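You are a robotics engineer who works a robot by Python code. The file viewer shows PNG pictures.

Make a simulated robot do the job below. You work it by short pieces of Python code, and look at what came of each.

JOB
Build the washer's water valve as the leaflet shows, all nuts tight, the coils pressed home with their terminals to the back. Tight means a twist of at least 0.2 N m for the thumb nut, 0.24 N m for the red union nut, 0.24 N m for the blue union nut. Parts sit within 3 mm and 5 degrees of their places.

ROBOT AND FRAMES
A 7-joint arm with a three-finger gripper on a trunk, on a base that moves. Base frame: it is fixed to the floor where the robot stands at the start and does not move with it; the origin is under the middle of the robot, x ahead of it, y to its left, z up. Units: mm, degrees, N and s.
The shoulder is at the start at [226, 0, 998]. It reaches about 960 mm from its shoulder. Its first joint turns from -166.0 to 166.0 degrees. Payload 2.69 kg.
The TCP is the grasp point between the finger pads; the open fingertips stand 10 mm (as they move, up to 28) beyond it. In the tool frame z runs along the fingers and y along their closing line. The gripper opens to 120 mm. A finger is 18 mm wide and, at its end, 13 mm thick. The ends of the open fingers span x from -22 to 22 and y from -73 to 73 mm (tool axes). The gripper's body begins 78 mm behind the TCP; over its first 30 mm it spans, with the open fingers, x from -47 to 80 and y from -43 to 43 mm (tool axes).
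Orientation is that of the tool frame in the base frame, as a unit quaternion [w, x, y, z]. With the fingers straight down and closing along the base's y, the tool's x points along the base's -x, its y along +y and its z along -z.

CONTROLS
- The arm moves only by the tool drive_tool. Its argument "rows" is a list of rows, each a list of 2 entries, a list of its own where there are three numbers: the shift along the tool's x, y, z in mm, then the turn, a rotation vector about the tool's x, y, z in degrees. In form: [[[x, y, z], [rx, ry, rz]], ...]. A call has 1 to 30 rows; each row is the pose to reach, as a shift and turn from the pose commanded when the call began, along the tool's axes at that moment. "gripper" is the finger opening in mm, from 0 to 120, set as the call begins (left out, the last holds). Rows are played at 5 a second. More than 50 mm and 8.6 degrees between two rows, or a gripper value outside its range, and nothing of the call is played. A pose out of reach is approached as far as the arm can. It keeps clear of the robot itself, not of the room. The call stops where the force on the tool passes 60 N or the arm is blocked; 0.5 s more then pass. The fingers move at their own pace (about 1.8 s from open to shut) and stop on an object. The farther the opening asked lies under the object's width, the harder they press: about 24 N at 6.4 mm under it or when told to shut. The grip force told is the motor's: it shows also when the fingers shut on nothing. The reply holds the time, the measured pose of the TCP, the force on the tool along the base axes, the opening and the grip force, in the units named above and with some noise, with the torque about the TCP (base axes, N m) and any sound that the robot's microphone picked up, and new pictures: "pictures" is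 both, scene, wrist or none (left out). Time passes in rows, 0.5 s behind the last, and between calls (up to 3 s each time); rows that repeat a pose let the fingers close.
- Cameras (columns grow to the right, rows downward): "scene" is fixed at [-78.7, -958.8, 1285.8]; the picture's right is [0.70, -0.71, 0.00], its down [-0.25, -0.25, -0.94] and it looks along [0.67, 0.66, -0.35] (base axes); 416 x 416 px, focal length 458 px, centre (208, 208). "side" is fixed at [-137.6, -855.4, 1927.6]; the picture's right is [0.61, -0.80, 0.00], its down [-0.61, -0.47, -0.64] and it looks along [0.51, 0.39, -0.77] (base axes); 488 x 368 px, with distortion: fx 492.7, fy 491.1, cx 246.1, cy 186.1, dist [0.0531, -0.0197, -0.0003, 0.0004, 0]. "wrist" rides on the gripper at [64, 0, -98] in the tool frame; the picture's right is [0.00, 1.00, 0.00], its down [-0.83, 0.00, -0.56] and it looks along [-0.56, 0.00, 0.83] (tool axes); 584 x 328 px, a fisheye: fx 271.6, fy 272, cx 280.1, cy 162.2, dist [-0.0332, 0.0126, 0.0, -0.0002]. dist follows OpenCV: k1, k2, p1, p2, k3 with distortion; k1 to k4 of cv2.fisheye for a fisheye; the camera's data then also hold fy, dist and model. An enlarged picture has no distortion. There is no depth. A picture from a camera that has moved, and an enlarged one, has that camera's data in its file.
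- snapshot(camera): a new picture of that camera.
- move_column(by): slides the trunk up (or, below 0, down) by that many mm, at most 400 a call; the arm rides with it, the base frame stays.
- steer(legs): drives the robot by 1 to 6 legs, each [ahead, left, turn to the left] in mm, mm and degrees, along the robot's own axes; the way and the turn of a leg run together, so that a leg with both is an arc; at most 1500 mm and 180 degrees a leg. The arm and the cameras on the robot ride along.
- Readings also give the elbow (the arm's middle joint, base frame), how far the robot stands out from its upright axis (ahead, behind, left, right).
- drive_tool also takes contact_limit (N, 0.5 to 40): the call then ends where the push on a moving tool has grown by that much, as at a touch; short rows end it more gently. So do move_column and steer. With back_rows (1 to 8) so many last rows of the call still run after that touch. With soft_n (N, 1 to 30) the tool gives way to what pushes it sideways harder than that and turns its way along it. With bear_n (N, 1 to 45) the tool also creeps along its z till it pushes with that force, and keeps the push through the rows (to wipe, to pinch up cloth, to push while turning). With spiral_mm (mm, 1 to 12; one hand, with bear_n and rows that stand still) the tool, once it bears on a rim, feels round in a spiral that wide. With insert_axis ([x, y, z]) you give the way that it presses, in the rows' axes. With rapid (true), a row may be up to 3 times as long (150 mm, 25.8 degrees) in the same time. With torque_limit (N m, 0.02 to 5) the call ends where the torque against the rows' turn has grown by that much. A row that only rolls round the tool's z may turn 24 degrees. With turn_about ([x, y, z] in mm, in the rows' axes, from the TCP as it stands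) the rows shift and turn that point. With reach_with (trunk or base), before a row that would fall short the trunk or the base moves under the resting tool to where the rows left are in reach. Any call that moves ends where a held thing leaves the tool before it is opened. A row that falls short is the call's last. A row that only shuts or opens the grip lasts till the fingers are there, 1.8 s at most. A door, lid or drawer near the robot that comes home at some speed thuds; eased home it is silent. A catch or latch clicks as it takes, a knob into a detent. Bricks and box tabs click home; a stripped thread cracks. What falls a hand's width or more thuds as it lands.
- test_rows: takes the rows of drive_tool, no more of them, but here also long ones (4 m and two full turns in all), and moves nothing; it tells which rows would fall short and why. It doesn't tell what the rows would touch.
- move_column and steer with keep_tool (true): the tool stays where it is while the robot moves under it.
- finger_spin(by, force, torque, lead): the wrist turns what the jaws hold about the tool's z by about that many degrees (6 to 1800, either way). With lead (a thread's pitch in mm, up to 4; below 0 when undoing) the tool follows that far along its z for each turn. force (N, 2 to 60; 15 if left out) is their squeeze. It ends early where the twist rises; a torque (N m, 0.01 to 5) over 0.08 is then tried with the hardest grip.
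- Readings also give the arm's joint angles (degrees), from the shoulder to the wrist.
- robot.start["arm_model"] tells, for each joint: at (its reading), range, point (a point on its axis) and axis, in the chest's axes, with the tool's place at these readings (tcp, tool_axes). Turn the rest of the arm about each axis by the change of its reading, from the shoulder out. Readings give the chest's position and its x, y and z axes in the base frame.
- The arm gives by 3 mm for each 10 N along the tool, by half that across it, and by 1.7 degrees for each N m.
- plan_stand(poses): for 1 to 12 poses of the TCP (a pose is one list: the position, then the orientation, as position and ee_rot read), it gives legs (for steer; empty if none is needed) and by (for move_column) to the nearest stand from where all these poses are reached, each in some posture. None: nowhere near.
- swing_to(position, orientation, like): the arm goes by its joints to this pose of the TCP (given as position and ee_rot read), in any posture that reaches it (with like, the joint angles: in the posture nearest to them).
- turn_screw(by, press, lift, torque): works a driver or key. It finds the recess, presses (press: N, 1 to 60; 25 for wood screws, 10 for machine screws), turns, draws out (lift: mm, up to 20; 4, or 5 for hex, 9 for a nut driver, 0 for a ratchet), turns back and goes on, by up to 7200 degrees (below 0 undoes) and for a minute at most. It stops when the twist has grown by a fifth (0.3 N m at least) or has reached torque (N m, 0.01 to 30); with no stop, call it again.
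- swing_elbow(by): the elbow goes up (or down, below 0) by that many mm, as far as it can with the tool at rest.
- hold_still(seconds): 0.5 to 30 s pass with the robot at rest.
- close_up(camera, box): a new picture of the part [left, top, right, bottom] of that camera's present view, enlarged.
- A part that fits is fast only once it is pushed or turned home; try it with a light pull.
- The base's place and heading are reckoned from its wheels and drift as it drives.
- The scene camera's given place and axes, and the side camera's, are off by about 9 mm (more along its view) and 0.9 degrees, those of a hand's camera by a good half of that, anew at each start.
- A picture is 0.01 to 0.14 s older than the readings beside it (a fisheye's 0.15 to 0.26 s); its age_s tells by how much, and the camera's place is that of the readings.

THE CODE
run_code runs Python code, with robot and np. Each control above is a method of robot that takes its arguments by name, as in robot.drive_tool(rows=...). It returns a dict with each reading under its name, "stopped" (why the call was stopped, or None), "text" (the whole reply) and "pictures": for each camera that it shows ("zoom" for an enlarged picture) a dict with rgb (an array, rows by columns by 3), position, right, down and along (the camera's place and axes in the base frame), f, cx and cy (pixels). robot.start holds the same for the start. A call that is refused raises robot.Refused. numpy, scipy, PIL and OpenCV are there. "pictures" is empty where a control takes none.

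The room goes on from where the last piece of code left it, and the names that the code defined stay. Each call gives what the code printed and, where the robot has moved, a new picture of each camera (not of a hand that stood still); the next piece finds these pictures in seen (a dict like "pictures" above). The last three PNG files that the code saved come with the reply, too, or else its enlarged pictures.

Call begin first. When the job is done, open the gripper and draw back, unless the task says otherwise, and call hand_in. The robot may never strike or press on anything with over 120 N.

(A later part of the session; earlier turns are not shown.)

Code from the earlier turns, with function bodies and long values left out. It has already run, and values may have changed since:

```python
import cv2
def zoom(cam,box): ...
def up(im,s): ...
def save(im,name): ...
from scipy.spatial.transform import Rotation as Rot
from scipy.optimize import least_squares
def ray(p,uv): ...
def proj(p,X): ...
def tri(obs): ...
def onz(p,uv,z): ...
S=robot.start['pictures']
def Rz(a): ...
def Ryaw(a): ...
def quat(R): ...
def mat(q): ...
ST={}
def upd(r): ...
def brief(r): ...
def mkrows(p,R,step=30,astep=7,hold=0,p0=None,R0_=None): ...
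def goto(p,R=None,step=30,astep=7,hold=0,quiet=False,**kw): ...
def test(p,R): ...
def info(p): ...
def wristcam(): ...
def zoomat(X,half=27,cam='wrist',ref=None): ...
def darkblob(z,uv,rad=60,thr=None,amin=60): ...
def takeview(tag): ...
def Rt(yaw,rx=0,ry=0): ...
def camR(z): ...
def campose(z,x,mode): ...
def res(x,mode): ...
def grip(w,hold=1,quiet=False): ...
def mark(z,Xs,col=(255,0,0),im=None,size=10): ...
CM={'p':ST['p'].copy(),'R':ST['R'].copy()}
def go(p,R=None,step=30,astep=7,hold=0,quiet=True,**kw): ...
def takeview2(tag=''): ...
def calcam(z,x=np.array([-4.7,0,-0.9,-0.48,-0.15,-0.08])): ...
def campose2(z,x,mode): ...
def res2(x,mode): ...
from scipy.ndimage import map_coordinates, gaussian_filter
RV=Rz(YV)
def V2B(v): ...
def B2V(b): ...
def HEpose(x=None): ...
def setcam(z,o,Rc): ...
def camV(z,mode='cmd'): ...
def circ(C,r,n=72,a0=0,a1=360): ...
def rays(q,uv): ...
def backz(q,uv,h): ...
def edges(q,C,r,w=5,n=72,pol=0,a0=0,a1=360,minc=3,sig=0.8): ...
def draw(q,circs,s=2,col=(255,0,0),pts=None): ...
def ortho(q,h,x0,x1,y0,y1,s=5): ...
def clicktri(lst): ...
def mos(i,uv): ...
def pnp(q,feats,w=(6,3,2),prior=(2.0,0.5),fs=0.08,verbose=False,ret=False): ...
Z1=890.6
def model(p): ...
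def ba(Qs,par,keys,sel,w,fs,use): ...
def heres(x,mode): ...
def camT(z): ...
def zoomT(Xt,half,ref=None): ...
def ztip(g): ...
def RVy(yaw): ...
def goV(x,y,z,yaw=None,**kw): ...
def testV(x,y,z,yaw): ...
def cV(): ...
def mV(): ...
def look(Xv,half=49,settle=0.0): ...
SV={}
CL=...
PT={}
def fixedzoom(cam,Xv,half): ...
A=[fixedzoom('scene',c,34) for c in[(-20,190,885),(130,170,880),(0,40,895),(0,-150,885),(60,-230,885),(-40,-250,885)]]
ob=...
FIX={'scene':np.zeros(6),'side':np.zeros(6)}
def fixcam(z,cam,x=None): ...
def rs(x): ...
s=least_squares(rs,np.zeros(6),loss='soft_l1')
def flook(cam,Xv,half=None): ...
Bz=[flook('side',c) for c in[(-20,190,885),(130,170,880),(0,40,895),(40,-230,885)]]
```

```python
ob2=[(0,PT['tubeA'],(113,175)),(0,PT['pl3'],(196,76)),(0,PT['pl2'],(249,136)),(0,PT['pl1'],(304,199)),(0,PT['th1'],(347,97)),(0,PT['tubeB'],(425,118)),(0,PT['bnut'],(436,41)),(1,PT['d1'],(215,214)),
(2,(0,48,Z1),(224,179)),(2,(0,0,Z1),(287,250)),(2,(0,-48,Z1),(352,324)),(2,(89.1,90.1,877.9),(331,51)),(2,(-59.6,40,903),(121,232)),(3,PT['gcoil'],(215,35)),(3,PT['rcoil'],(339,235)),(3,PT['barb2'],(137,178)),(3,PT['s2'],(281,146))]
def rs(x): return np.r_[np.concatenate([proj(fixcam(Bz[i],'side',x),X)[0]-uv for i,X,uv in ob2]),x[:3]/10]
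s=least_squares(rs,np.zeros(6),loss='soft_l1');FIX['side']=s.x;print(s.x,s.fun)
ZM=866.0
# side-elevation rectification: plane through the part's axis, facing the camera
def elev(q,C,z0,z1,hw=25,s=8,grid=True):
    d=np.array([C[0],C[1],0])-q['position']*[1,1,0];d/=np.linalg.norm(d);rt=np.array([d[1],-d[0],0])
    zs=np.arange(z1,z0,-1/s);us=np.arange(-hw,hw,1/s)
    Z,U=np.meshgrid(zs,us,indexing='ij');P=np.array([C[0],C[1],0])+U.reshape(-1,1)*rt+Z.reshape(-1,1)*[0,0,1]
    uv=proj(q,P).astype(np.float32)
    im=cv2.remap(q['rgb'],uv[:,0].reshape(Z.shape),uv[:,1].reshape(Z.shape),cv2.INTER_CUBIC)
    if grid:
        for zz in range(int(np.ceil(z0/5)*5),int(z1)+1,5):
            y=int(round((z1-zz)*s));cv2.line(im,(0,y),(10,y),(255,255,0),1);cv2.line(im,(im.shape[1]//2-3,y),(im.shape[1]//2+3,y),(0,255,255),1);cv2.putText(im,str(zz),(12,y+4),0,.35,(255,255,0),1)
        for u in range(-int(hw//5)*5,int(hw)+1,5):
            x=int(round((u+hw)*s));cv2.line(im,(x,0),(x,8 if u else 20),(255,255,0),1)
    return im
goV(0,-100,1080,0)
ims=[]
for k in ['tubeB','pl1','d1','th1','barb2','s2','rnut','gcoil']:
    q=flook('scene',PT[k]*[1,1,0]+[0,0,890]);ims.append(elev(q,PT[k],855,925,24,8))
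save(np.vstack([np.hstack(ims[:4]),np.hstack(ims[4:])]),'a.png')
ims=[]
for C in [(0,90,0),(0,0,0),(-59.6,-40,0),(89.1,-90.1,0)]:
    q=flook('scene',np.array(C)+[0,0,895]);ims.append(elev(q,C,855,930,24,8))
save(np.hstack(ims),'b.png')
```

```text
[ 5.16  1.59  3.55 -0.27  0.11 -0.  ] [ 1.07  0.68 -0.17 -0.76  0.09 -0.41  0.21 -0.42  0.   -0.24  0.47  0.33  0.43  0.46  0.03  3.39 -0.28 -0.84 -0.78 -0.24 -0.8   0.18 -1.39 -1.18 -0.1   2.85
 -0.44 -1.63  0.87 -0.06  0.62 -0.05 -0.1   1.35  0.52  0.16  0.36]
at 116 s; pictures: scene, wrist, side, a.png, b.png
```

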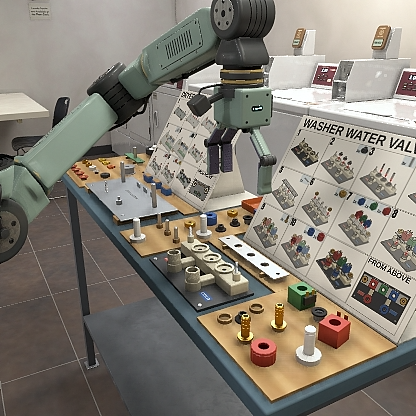

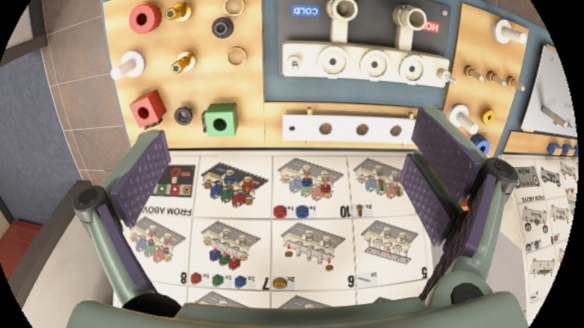

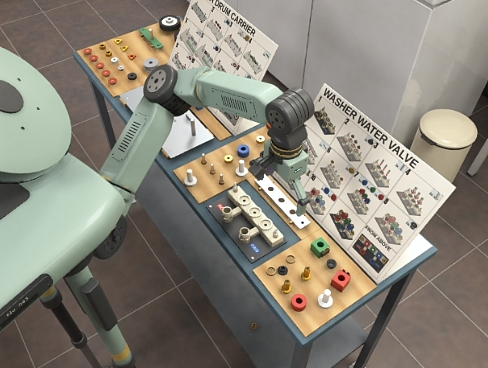

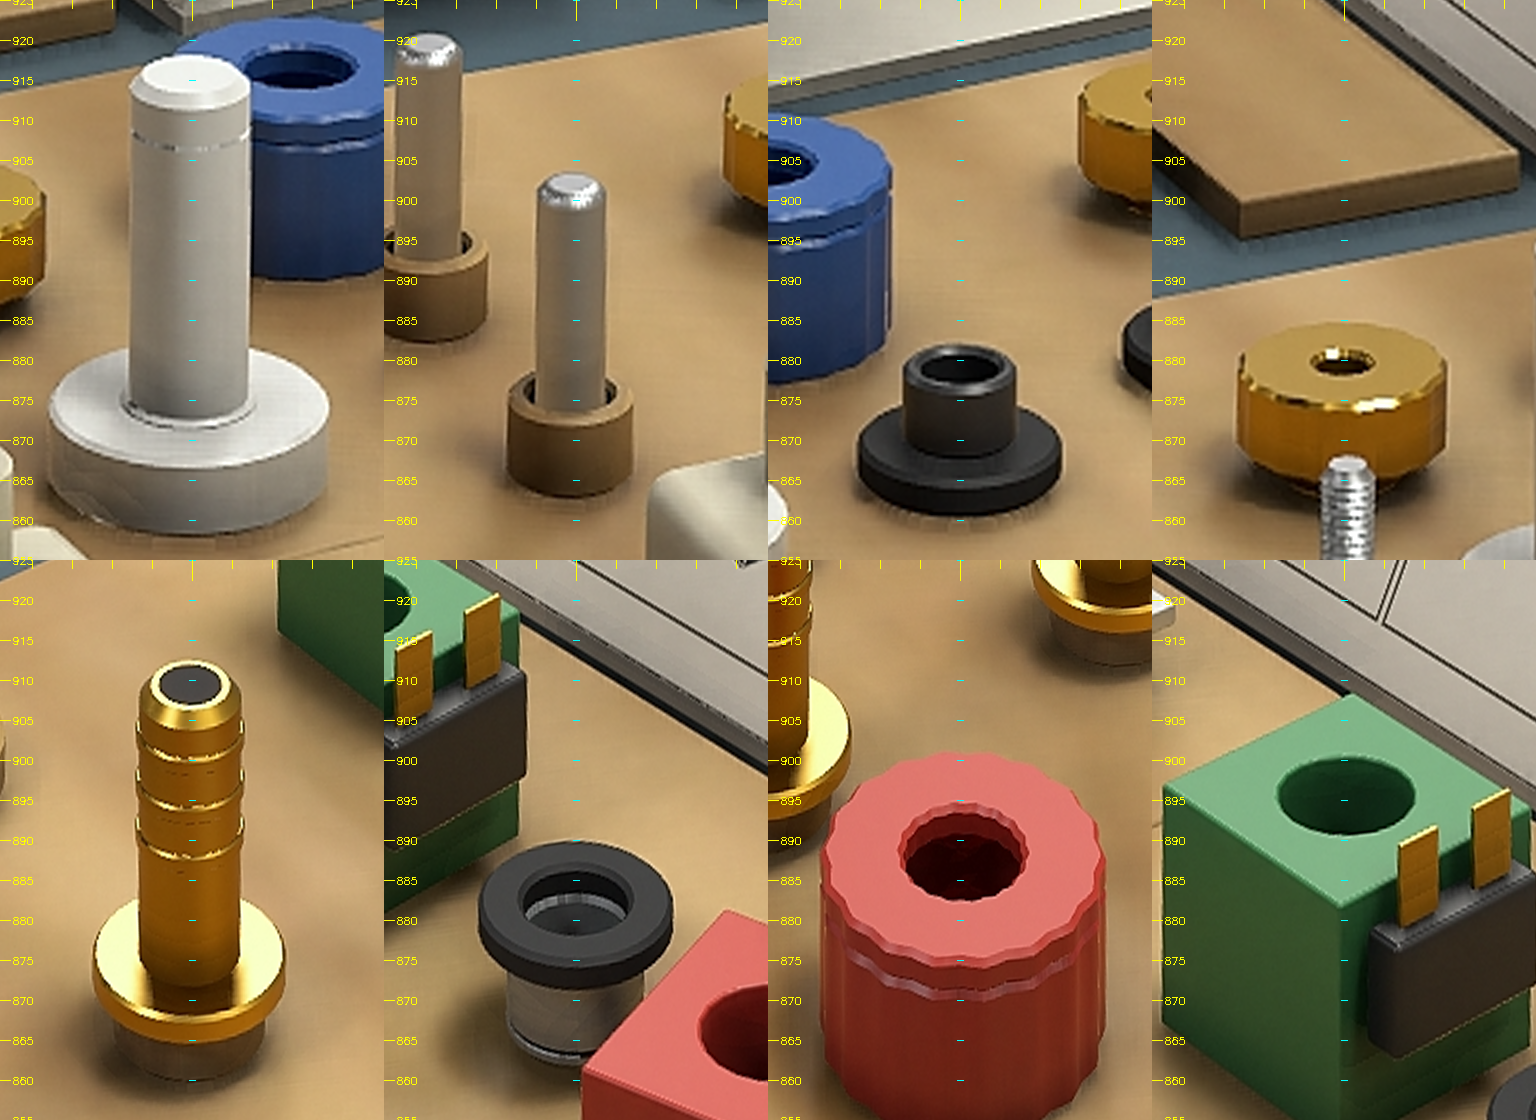

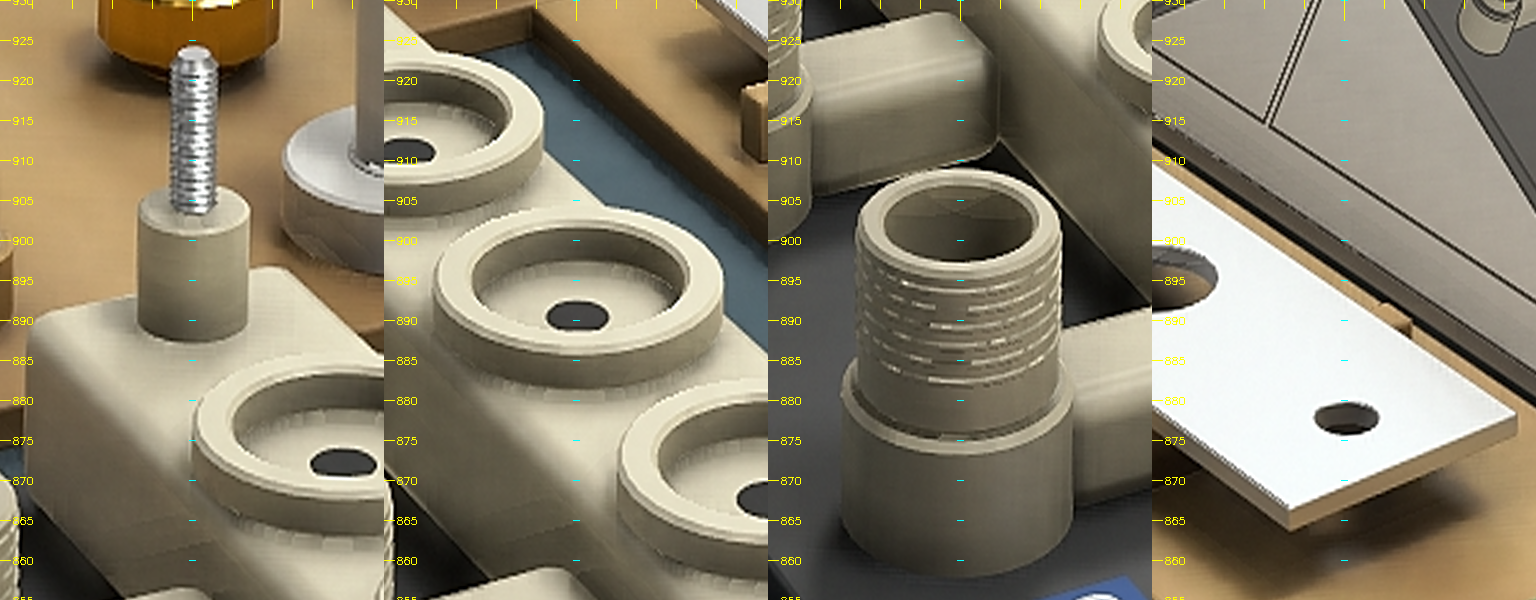

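```python
def fingermask(q,gap,pad=4):
    t,R=HEpose();qt=setcam(q,t,R);m=np.zeros(q['rgb'].shape[:2],np.uint8);zt=ztip(gap);g=gap/2
    for (x0,x1,y0,y1,z0,z1) in [(-9.7,9.7,-g-14,-g,-17,zt),(3.5,22.7,g,g+14,-17,zt),(-22.7,-3.5,g,g+14,-17,zt),(-11,11,-g-22,-g-3,-30,-8),(-24,24,g+3,g+22,-30,-8),(-10,10,-max(g+20,36),-min(g,14),-78,-22),(-23,23,min(g,14),max(g+20,36),-78,-22)]:
        P=proj(qt,[[x,y,z] for x in(x0,x1) for y in(y0,y1) for z in(z0,z1)])
        cv2.fillConvexPoly(m,cv2.convexHull(np.clip(P,-5000,5000).astype(np.int32)),1)
    return cv2.dilate(m,np.ones((2*pad+1,2*pad+1),np.uint8))
def outline(q,C,piece,sp=6):
    P3=np.vstack([circ((C[0],C[1],C[2]+h),r,120) for r,h in piece]);P=proj(q,P3)
    idx=cv2.convexHull(P.astype(np.float32),returnPoints=False).ravel()
    H=P[idx];H3=P3[idx];c=H.mean(0)
    L=np.linalg.norm(np.roll(H,-1,0)-H,axis=1);cum=np.r_[0,np.cumsum(L)]
    ss=np.arange(0,cum[-1],sp);k=np.clip(np.searchsorted(cum,ss,side='right')-1,0,len(H)-1);f=((ss-cum[k])/np.maximum(L[k],1e-9))[:,None]
    k2=(k+1)%len(H);X=H3[k]*(1-f)+H3[k2]*f
    T=H[k2]-H[k];N=np.c_[T[:,1],-T[:,0]];N/=np.maximum(np.linalg.norm(N,axis=1),1e-9)[:,None]
    N*=np.sign(((H[k]-c)*N).sum(1))[:,None]
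    return X,N
def findedge(q,P,N,w,pol=0,minc=3,mask=None):
    if '_g0.8' not in q: q['_g0.8']=gaussian_filter(q['rgb'].astype(np.float32),(.8,.8,0))
    G=q['_g0.8'];s=np.arange(-w-.5,w+.51,0.25)
    X=P[:,None,:]+s[None,:,None]*N[:,None,:]
    ok=(X.min((1,2))>1)&(X[...,0].max(1)<G.shape[1]-2)&(X[...,1].max(1)<G.shape[0]-2)
    if mask is not None: ok&=map_coordinates(mask,[X[...,1],X[...,0]],order=0).max(1)==0
    v=np.stack([map_coordinates(G[...,c],[X[...,1],X[...,0]],order=1) for c in range(3)],-1)
    g=v[:,4:]-v[:,:-4];g=np.linalg.norm(g,axis=2)/1.73 if pol==0 else pol*g.mean(2)
    E=P.copy()
    for i in np.where(ok)[0]:
        k=np.argmax(g[i])
        if k<1 or k>g.shape[1]-2 or g[i,k]<minc: ok[i]=False;continue
        lo,hi=max(0,k-4),min(g.shape[1],k+5);ww=np.maximum(g[i,lo:hi]-0.5*g[i,k],0)
        E[i]=P[i]+(s[2:-2][lo:hi]*ww).sum()/ww.sum()*N[i]
    return E,ok
def fitshape(q,items,zs=0.01,w=(14,7,3,2),mask=True,show=None,verbose=True,xys=5.):
    """items: list of (C,piece,pol). Finds one common shift of all items (z shift has prior sigma zs)."""
    m=fingermask(q,q['gap']) if (mask is True and 'gap' in q) else (mask if hasattr(mask,'shape') else None)
    d=np.zeros(3)
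    for ww in w:
        XX=[];NN=[];EE=[]
        for C,piece,pol in items:
            X,N=outline(q,np.array(C,float)+d,piece);E,ok=findedge(q,proj(q,X),N,ww,pol,mask=m)
            XX.append(X[ok]-d);NN.append(N[ok]);EE.append(E[ok])
        X,N,E=np.vstack(XX),np.vstack(NN),np.vstack(EE)
        if len(X)<5: print('fit: too few edges');return None
        rs=lambda d: np.r_[((proj(q,X+d)-E)*N).sum(1),d[2]/zs*2,d[:2]/xys*2]
        s=least_squares(rs,d,loss='cauchy',f_scale=max(0.7,ww/4));d=s.x
    r=s.fun[:-3]
    if verbose: print('fit shift',d,'n',len(r),'inl',(abs(r)<1).mean().round(2),'bias px',np.median(r).round(2))
    if show:
        sc=1.5;im=up(q['rgb'],sc).copy()
        for C,piece,pol in items:
            for p in (proj(q,outline(q,np.array(C,float)+d,piece,8)[0])+.5)*sc-.5: cv2.circle(im,(int(round(p[0])),int(round(p[1]))),1,(255,0,0),-1)
        for p in (E[abs(r)<1]+.5)*sc-.5: cv2.circle(im,(int(round(p[0])),int(round(p[1]))),1,(0,255,0),-1)
        save(im,show)
    return d
def dia_items(C): return [(C,[(12.2,0),(12.75,.6),(12.75,3.4),(12.2,4)],1)]
p=PT['d1'];grip(30,2)
goV(p[0],p[1],1000,0);goV(p[0],p[1],925,0,contact_limit=8)
q=look([p[0],p[1],872],49,0.5)
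d=fitshape(q,dia_items([p[0],p[1],ZM]),show='a.png');print(mV()-cV())
```

```text
t 118.2 p [459.1, -505.5, 1079.8] F [0.1, 0.3, 0.1] M [0.0, 0.02, -0.02] gap 29.8 gf 0.1 stop None
fit shift [-0.05 -0.29  0.  ] n 83 inl 0.73 bias px -0.38
[ 1.81 -0.95 -0.25]
at 125 s; pictures: scene, wrist, side, a.png
```

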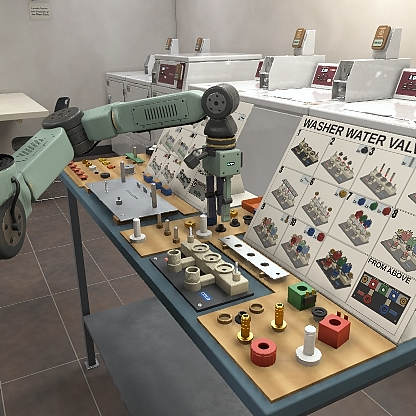

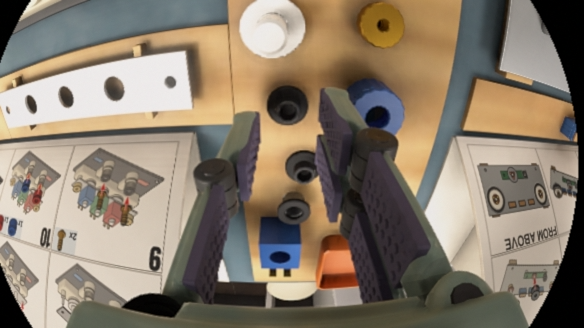

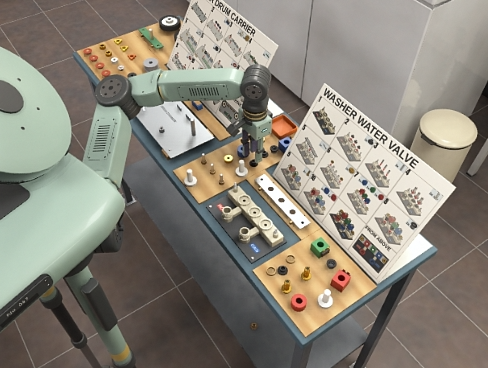

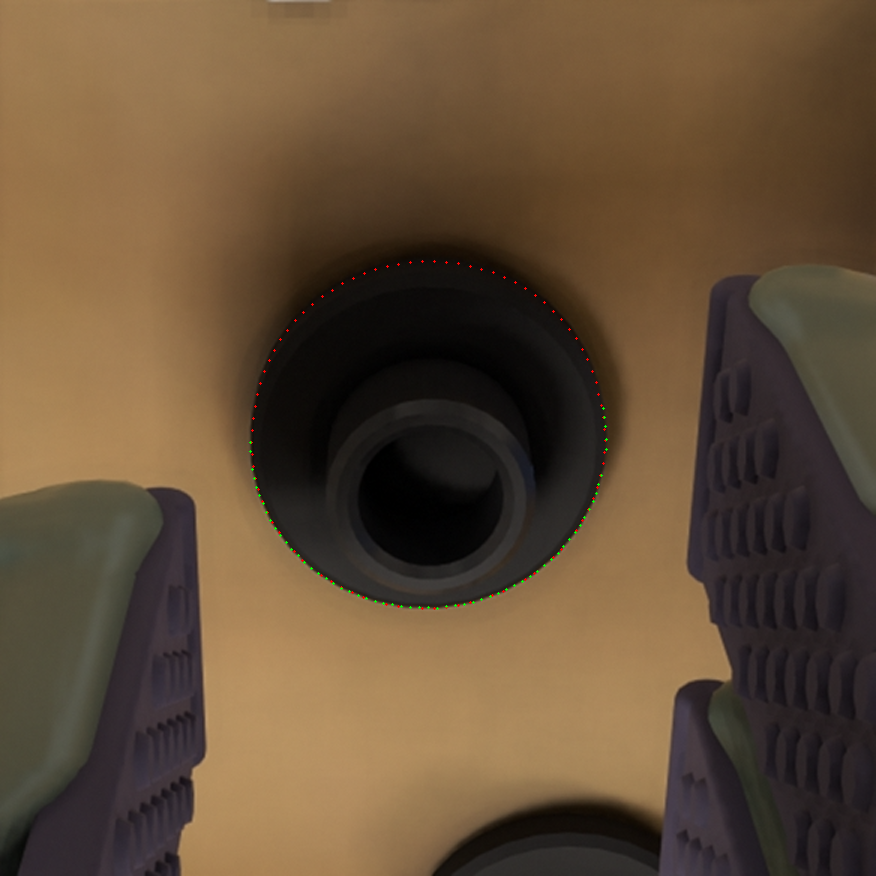

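```python
def go(p,R=None,step=30,astep=7,hold=0,quiet=True,**kw):
    R=CM['R'] if R is None else (Ryaw(R) if np.isscalar(R) else R)
    p=np.array(p,float)
    while True:
        rows=mkrows(p,R,step,astep,hold,CM['p'],CM['R'])
        part=len(rows)>30
        if part: rows=rows[:24]
        off=CM['p']-ST['p'];dRo=CM['R']@ST['R'].T;F0=np.array(ST['r']['contact_force'])
        r=upd(robot.drive_tool(rows=rows,**kw))
        d,rv=rows[-1]
        if r['stopped'] or 'short' in r['text']:
            print('STOP/short:',r['stopped'],[l for l in r['text'].split('\n') if 'short' in l or 'sound' in l]);brief(r)
            D=CM['R']@np.array(d);L=np.linalg.norm(D)
            if np.linalg.norm(rv)<0.05 and L>0 and r['stopped'] and 'short' not in r['text']:
                u=D/L;est=ST['p']+off-0.3*(np.array(r['contact_force'])-F0)
                CM['p']=CM['p']+u*((est-CM['p'])@u)
            else: CM['p']=ST['p']+off;CM['R']=dRo@ST['R']
            return r
        CM['p']=CM['p']+CM['R']@np.array(d);CM['R']=CM['R']@Rot.from_rotvec(rv,degrees=True).as_matrix()
        if not part: break
    if 'sound' in r['text']: print([l for l in r['text'].split('\n') if 'sound' in l])
    if not quiet: brief(r)
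    return r
def force(t=0.6):
    r=upd(robot.hold_still(seconds=t));return np.array(r['contact_force'])@RV
def probe(z0,z1,dz=0.7,lim=2.5):
    x,y,_=cV();F0=force(1.0);log=[]
    for z in np.arange(z0,z1-1e-6,-dz):
        r=goV(x,y,z,step=4,hold=3);F=np.array(r['contact_force'])@RV-F0
        log.append((round(z,1),round(mV()[2],1),F.round(1).tolist()))
        if F[2]>lim or r['stopped']: break
    for l in log: print(l)
    return z,F
C=np.array([p[0],p[1],ZM])+d
for r_,h in[(4.8,12.3),(4.9,12.5)]:
    print(fitshape(q,[(C,[(r_,h)],1)],w=(5,3,2)))
grip(20,2,quiet=True)
goV(C[0],C[1],903,step=10,contact_limit=6)
probe(901,895)
```

```text
fit shift [ 0.26 -0.14  0.  ] n 23 inl 0.74 bias px -0.37
[ 0.26 -0.14  0.  ]
fit shift [ 0.05 -0.08  0.  ] n 34 inl 0.71 bias px -0.47
[ 0.05 -0.08  0.  ]
(np.float64(901.0), np.float64(900.8), [-0.8, 1.0, 0.5])
(np.float64(900.3), np.float64(900.2), [0.3, -0.5, 0.2])
(np.float64(899.6), np.float64(900.8), [-1.2, -0.1, 2.5])
(np.float64(898.9), np.float64(900.8), [0.6, 0.3, 2.1])
(np.float64(898.2), np.float64(900.6), [1.6, 0.5, 4.5])
at 132 s; pictures: scene, wrist, side
```

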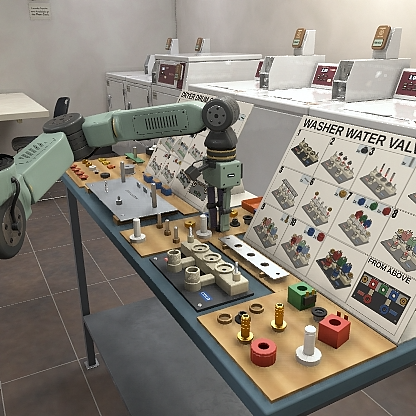

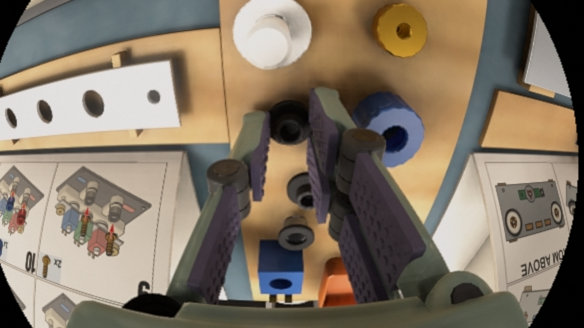

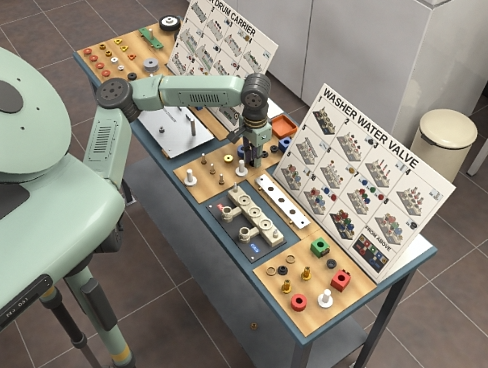

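```python
q=look([C[0],C[1],872],49,0.3)
fitshape(q,dia_items(C),show='a.png')
print(fitshape(q,[(C,[(4.85,12.4)],1)],w=(14,5,3,2)))
qs=flook('scene',C+[0,0,15]);qd=flook('side',C+[0,0,15])
save(np.hstack([elev(qs,C,855,905,35,10),elev(qd,C,855,905,35,10)]),'b.png')
print(ST['r']['text'])
```

```text
Traceback (most recent call last):
  File "code30", line 2, in <module>
    q=look([C[0],C[1],872],49,0.3)
  File "code23", line 13, in look
    if settle: upd(robot.hold_still(seconds=settle))
                   ~~~~~~~~~~~~~~~~^^^^^^^^^^^^^^^^
Refused: 0.3 is not a number from 0.5 to 30
at 132 s; pictures: none, as the robot has not moved
```

```python
q=look([C[0],C[1],872],49,0.5)
fitshape(q,dia_items(C),show='a.png')
print(fitshape(q,[(C,[(4.85,12.4)],1)],w=(14,5,3,2)))
qs=flook('scene',C+[0,0,15]);qd=flook('side',C+[0,0,15])
save(np.hstack([elev(qs,C,855,905,35,10),elev(qd,C,855,905,35,10)]),'b.png')
print(ST['r']['text'])
```

```text
fit shift [-1.17  0.24 -0.  ] n 37 inl 1.0 bias px -0.01
fit shift [-0.93  0.27  0.  ] n 32 inl 0.84 bias px -0.25
[-0.93  0.27  0.  ]
clock: 132.7
position: [644.1, -296.8, 899.4]
ee_rot: [0.0, 0.158, 0.987, -0.001]
contact_force: [0.5, 0.2, 5.0]
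mean force: [0.14, 0.61, 4.51]
moment: [-0.02, -0.01, 0.01]
finger_gap: 19.7
grip_force: 0.7
joint angles: [-40.6, 100.5, 78.5, 102.3, 77.2, 98.8, 134.6]
elbow: [456.9, 8.3, 1072.2]
trunk travel left (down, up): [-575.0, 38.0]
robot x, y, heading: [-60.0, -195.5, 0.1]
stands out: [754.0, 306.0, 306.0, 306.0]
chest position: [65.3, -196.7, 998.3]
chest axes: [[1.0, -0.0002, 0.0003], [0.0002, 1.0, -0.0001], [-0.0003, 0.0001, 1.0]]
at 133 s; pictures: scene, wrist, side, a.png, b.png
```

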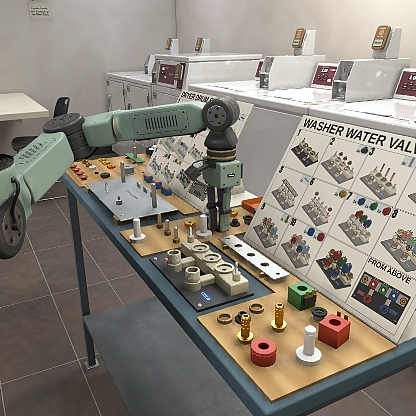

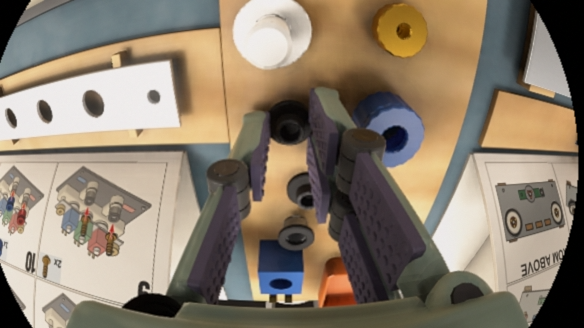

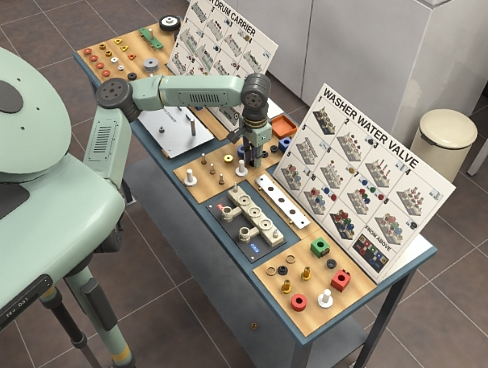

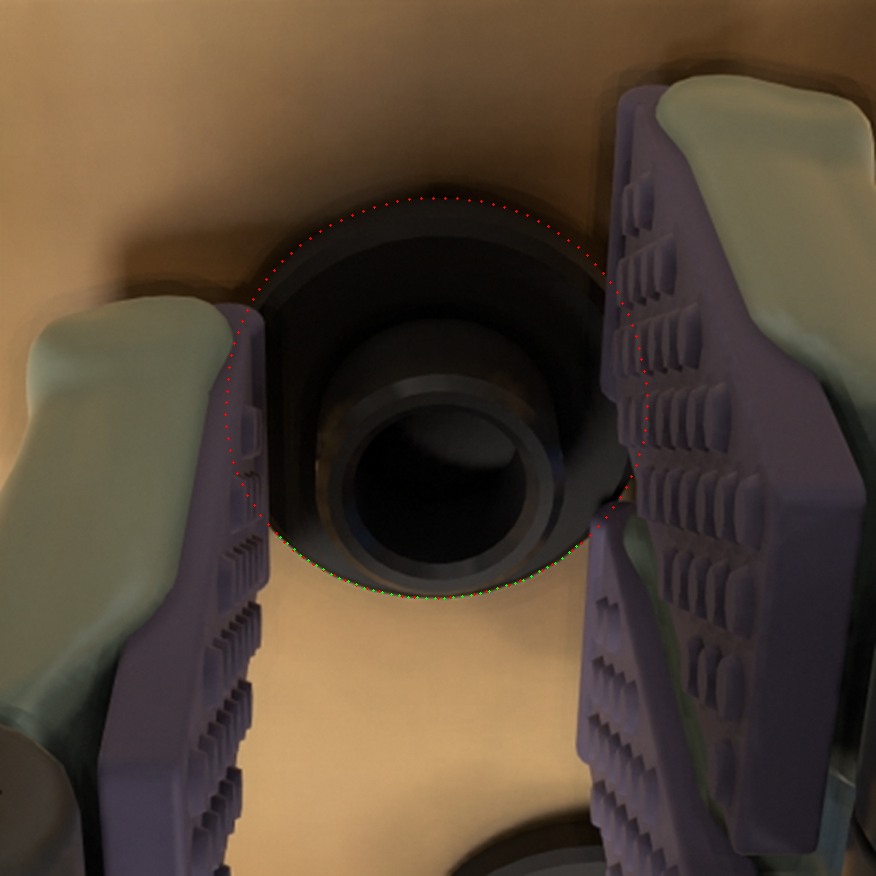

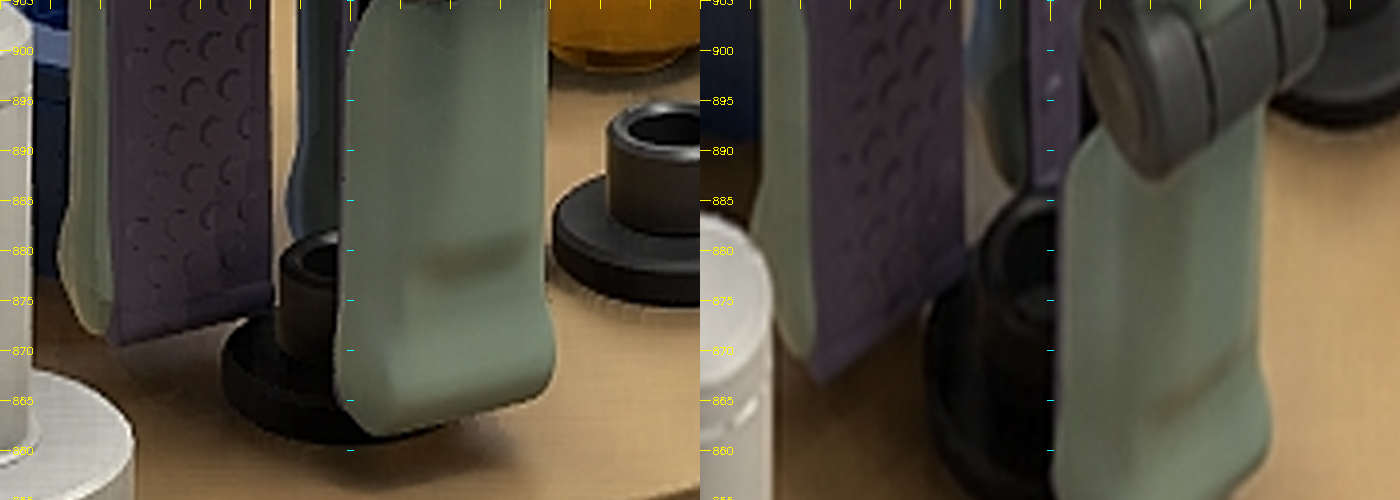

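```python
goV(C[0]-1.0,C[1]+0.25,901.1,step=4)
r=grip(8.5,3)
q=look([C[0],C[1],872],49,0.5)
Ch=cV()+[0,0,-27.8-1.5-4]
d=fitshape(q,dia_items(Ch)+[(Ch,[(4.85,12.4)],1)],show='a.png')
x,y,z=cV()
goV(x,y,930,step=8);brief(ST['r'])
Ch=cV()+[0,0,-33.3]
q=look(Ch+[0,0,6],49,0.5)
d=fitshape(q,dia_items(Ch)+[(Ch,[(4.85,12.4)],1)],show='b.png')
d=fitshape(q,dia_items(Ch)+[(Ch,[(4.85,12.4)],1)],zs=5)
```

```text
t 134.4 p [643.3, -297.3, 898.8] F [0.7, -0.2, 0.0] M [0.02, -0.01, -0.04] gap 11.9 gf 12.7 stop None
fit shift [-0.3   0.04  0.  ] n 33 inl 0.76 bias px -0.1
t 136.1 p [642.4, -295.5, 929.7] F [0.2, -0.7, 0.2] M [0.01, 0.01, 0.0] gap 11.9 gf 12.7 stop None
fit shift [-0.08  0.69 -0.  ] n 59 inl 0.92 bias px 0.13
fit shift [-0.01  0.69 -0.15] n 59 inl 0.92 bias px 0.03
at 137 s; pictures: scene, wrist, side, a.png, b.png
```

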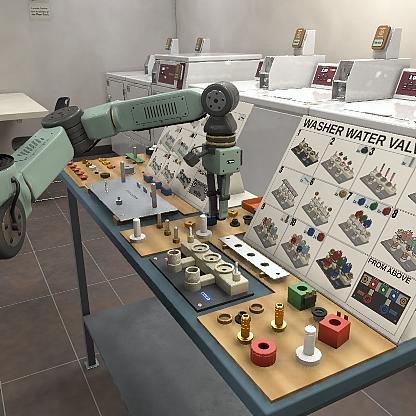

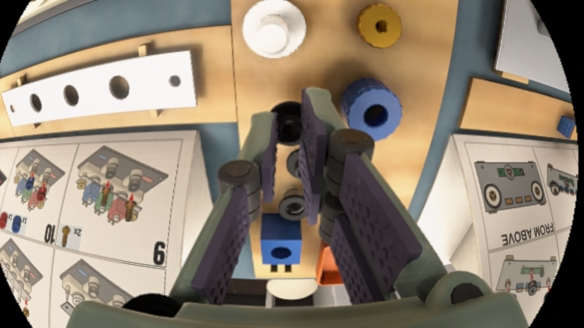

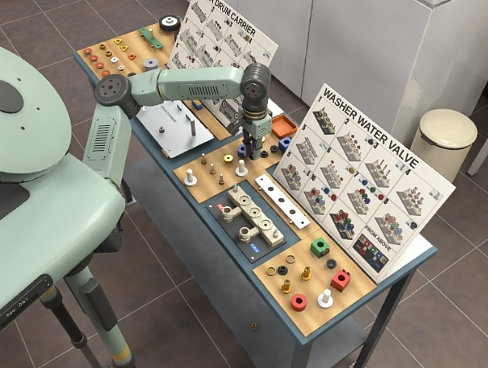

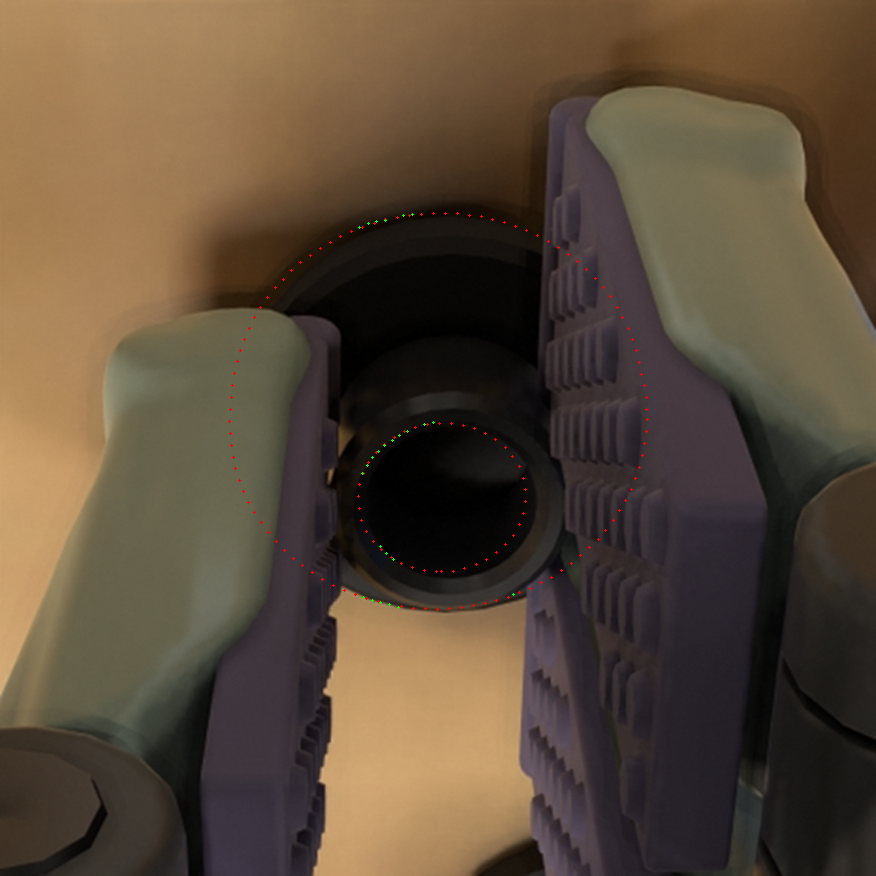

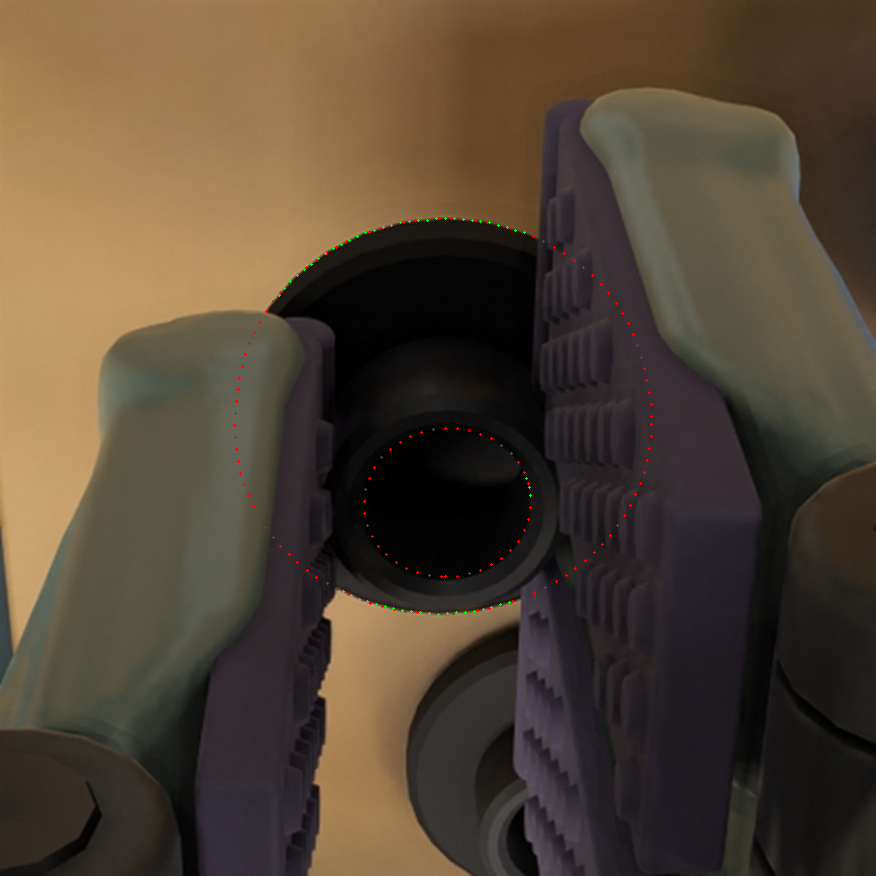

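```python
def seat_items(ks,disc=(),):
    it=[]
    for k in ks: it+=[((0,48*k,895.0),[(13.41,0)],0),((0,48*k,0),[(18.03,895.0),(18.3,894.4)],0)]
    for k in disc: it+=[((0,48*k,Z1),[(3.89,0)],1)]
    return it
def inlet_items(ks): return [((-59.6,39.95*k,902.93),[(9.65,0)],0) for k in ks]
def heldmask(q,Ch,pieces,pad=8):
    m=fingermask(q,q['gap'])
    for pc in pieces:
        P=proj(q,np.vstack([circ((Ch[0],Ch[1],Ch[2]+h),r,40) for r,h in pc]));mm=np.zeros_like(m)
        cv2.fillConvexPoly(mm,cv2.convexHull(np.clip(P,-5000,5000).astype(np.int32)),1)
        m|=cv2.dilate(mm,np.ones((2*pad+1,2*pad+1),np.uint8))
    return m
off=np.array([-0.05,0.69,-33.3])
x,y,z=cV();goV(x,y,990);goV(0,48,990);goV(-off[0],48-off[1],945,step=15,contact_limit=6)
q=look([-15,25,893],110,0.5)
m=heldmask(q,cV()+off,[[(13,0),(13,4),(7,13)]])
d=fitshape(q,seat_items([0,1],[0,-1])+inlet_items([1]),mask=m,w=(6,3,2),show='a.png',zs=1)
d0=fitshape(q,seat_items([0,1],[0,-1]),mask=m,w=(6,3,2))
d1=fitshape(q,seat_items([],[0,-1]),mask=m,w=(6,3,2))
```

```text
fit shift [0.13 0.02 0.17] n 205 inl 0.76 bias px 0.1
fit shift [ 0.26 -0.04 -0.  ] n 158 inl 0.78 bias px 0.18
fit shift [ 0.1  -0.07  0.  ] n 29 inl 1.0 bias px -0.14
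at 142 s; pictures: scene, wrist, side, a.png
```

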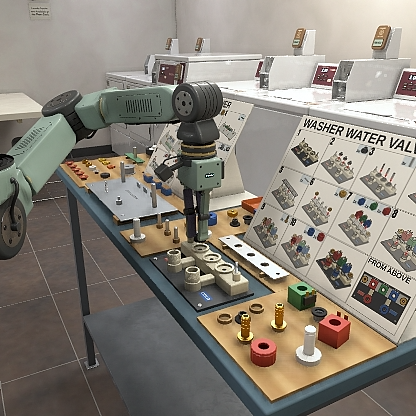

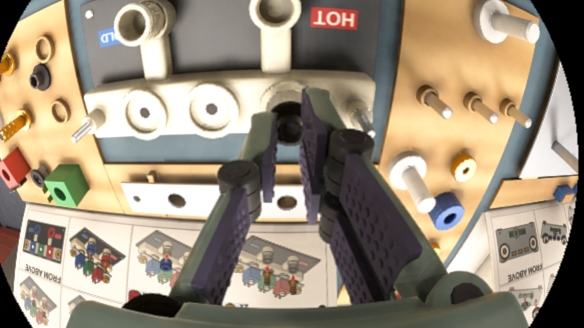

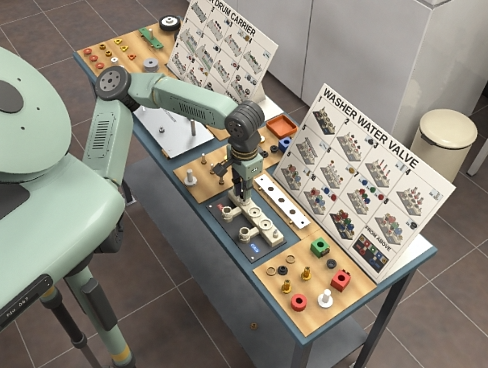

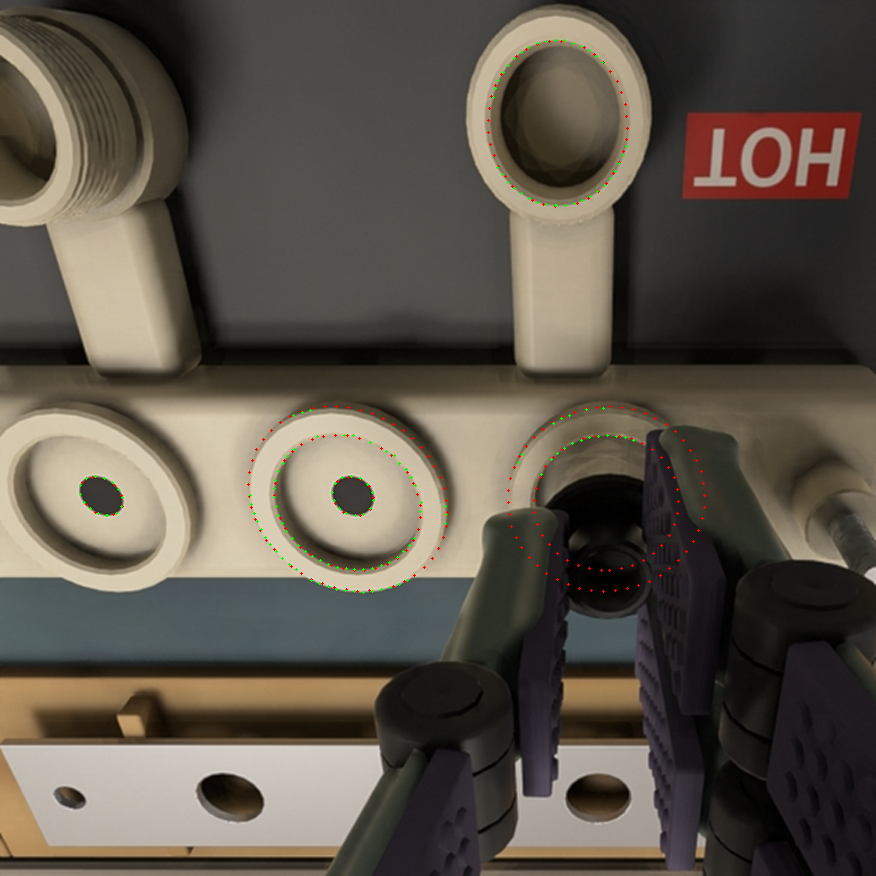

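```python
def probe(z0,z1,dz=0.7,lim=2.5,hold=2):
    x,y,_=cV();F0=force(0.8);log=[]
    for z in np.arange(z0,z1-1e-6,-dz):
        r=goV(x,y,z,step=4,hold=hold);F=np.array(r['contact_force'])@RV-F0
        log.append('z %.1f meas %.1f F %s'%(z,mV()[2],F.round(1)))
        if F[2]>lim or np.hypot(F[0],F[1])>max(lim,4) or r['stopped']: break
    print('\n'.join(log))
    return z,F
goV(0.13-off[0],48-off[1],931,step=6,contact_limit=5)
probe(929,921,1.0)
q=look([0,48,895],49,0.5);save(up(q['rgb'],1.5),'a.png')
```

```text
z 929.0 meas 928.4 F [ 0.2 -0.6  1.2]
z 928.0 meas 927.0 F [0.1 0.  1.6]
z 927.0 meas 925.8 F [ 0.3 -0.6 -0.2]
z 926.0 meas 925.2 F [ 0.1 -0.3  0.7]
z 925.0 meas 926.0 F [ 1.7 -0.1  1.1]
z 924.0 meas 926.0 F [ 1.1 -0.1  3.4]
at 148 s; pictures: scene, wrist, side, a.png
```

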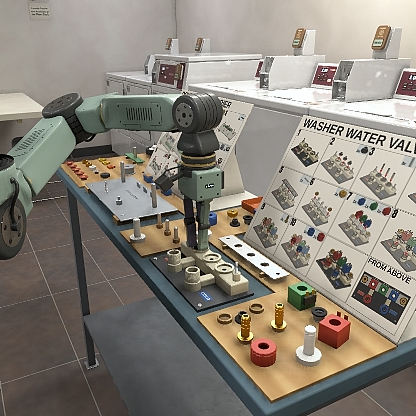

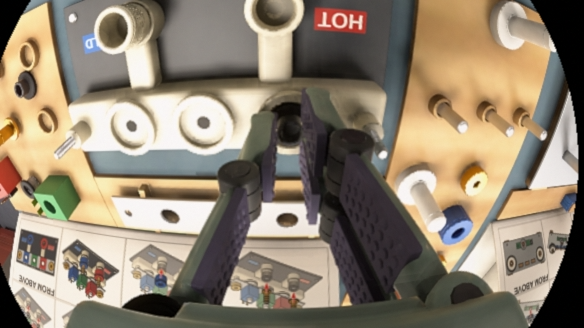

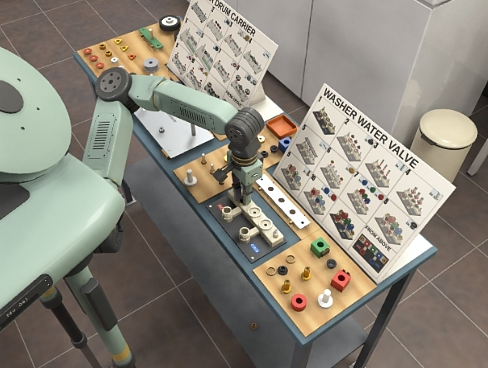

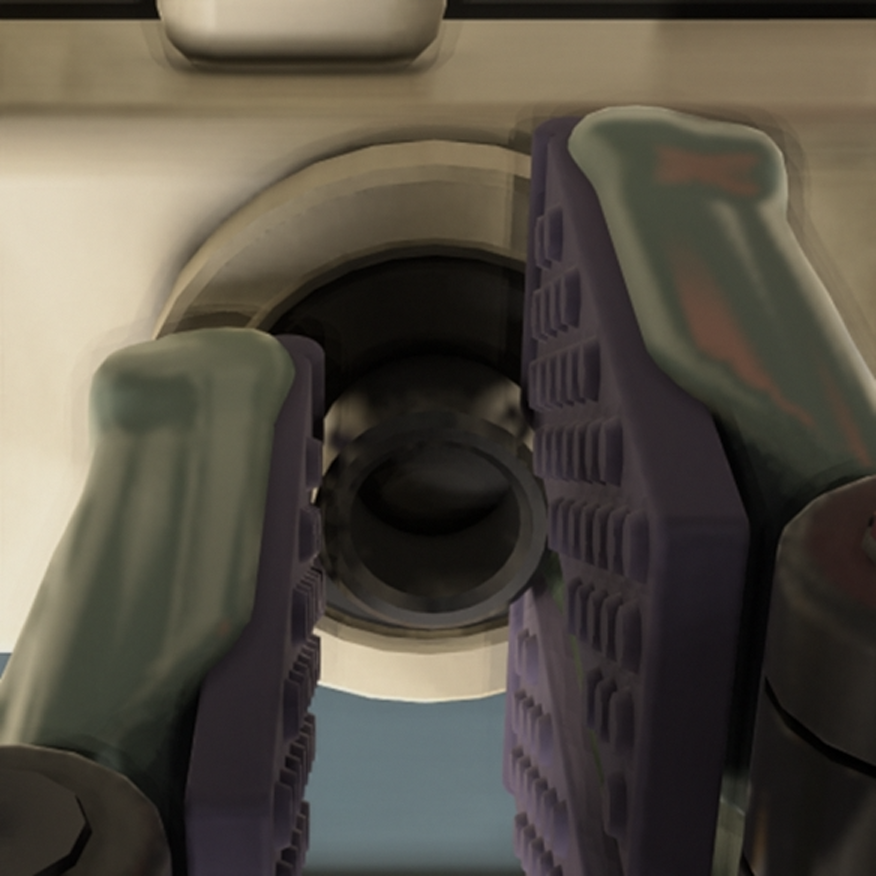

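```python
x,y,z=cV();goV(x,y,924.8,step=4)
grip(24,3)
goV(x,y,965,step=12)
q=look([0,48,895],49,0.5)
d=fitshape(q,seat_items([1]),w=(6,3,2))
d2=fitshape(q,[((0,48,890.5),[(4.85,12.4)],1)],w=(8,4,2),show='a.png')
qs=flook('scene',(0,48,895));save(elev(qs,(0,48,0),875,925,40,10),'b.png')
```

```text
t 149.7 p [504.1, -365.5, 924.9] F [-0.5, -0.6, -0.3] M [0.0, 0.03, 0.01] gap 23.6 gf 0.1 stop None
fit shift [ 0.39 -0.39  0.  ] n 208 inl 0.79 bias px -0.07
fit shift [0.2  0.02 0.  ] n 19 inl 0.74 bias px -0.08
at 151 s; pictures: scene, wrist, side, a.png, b.png
```

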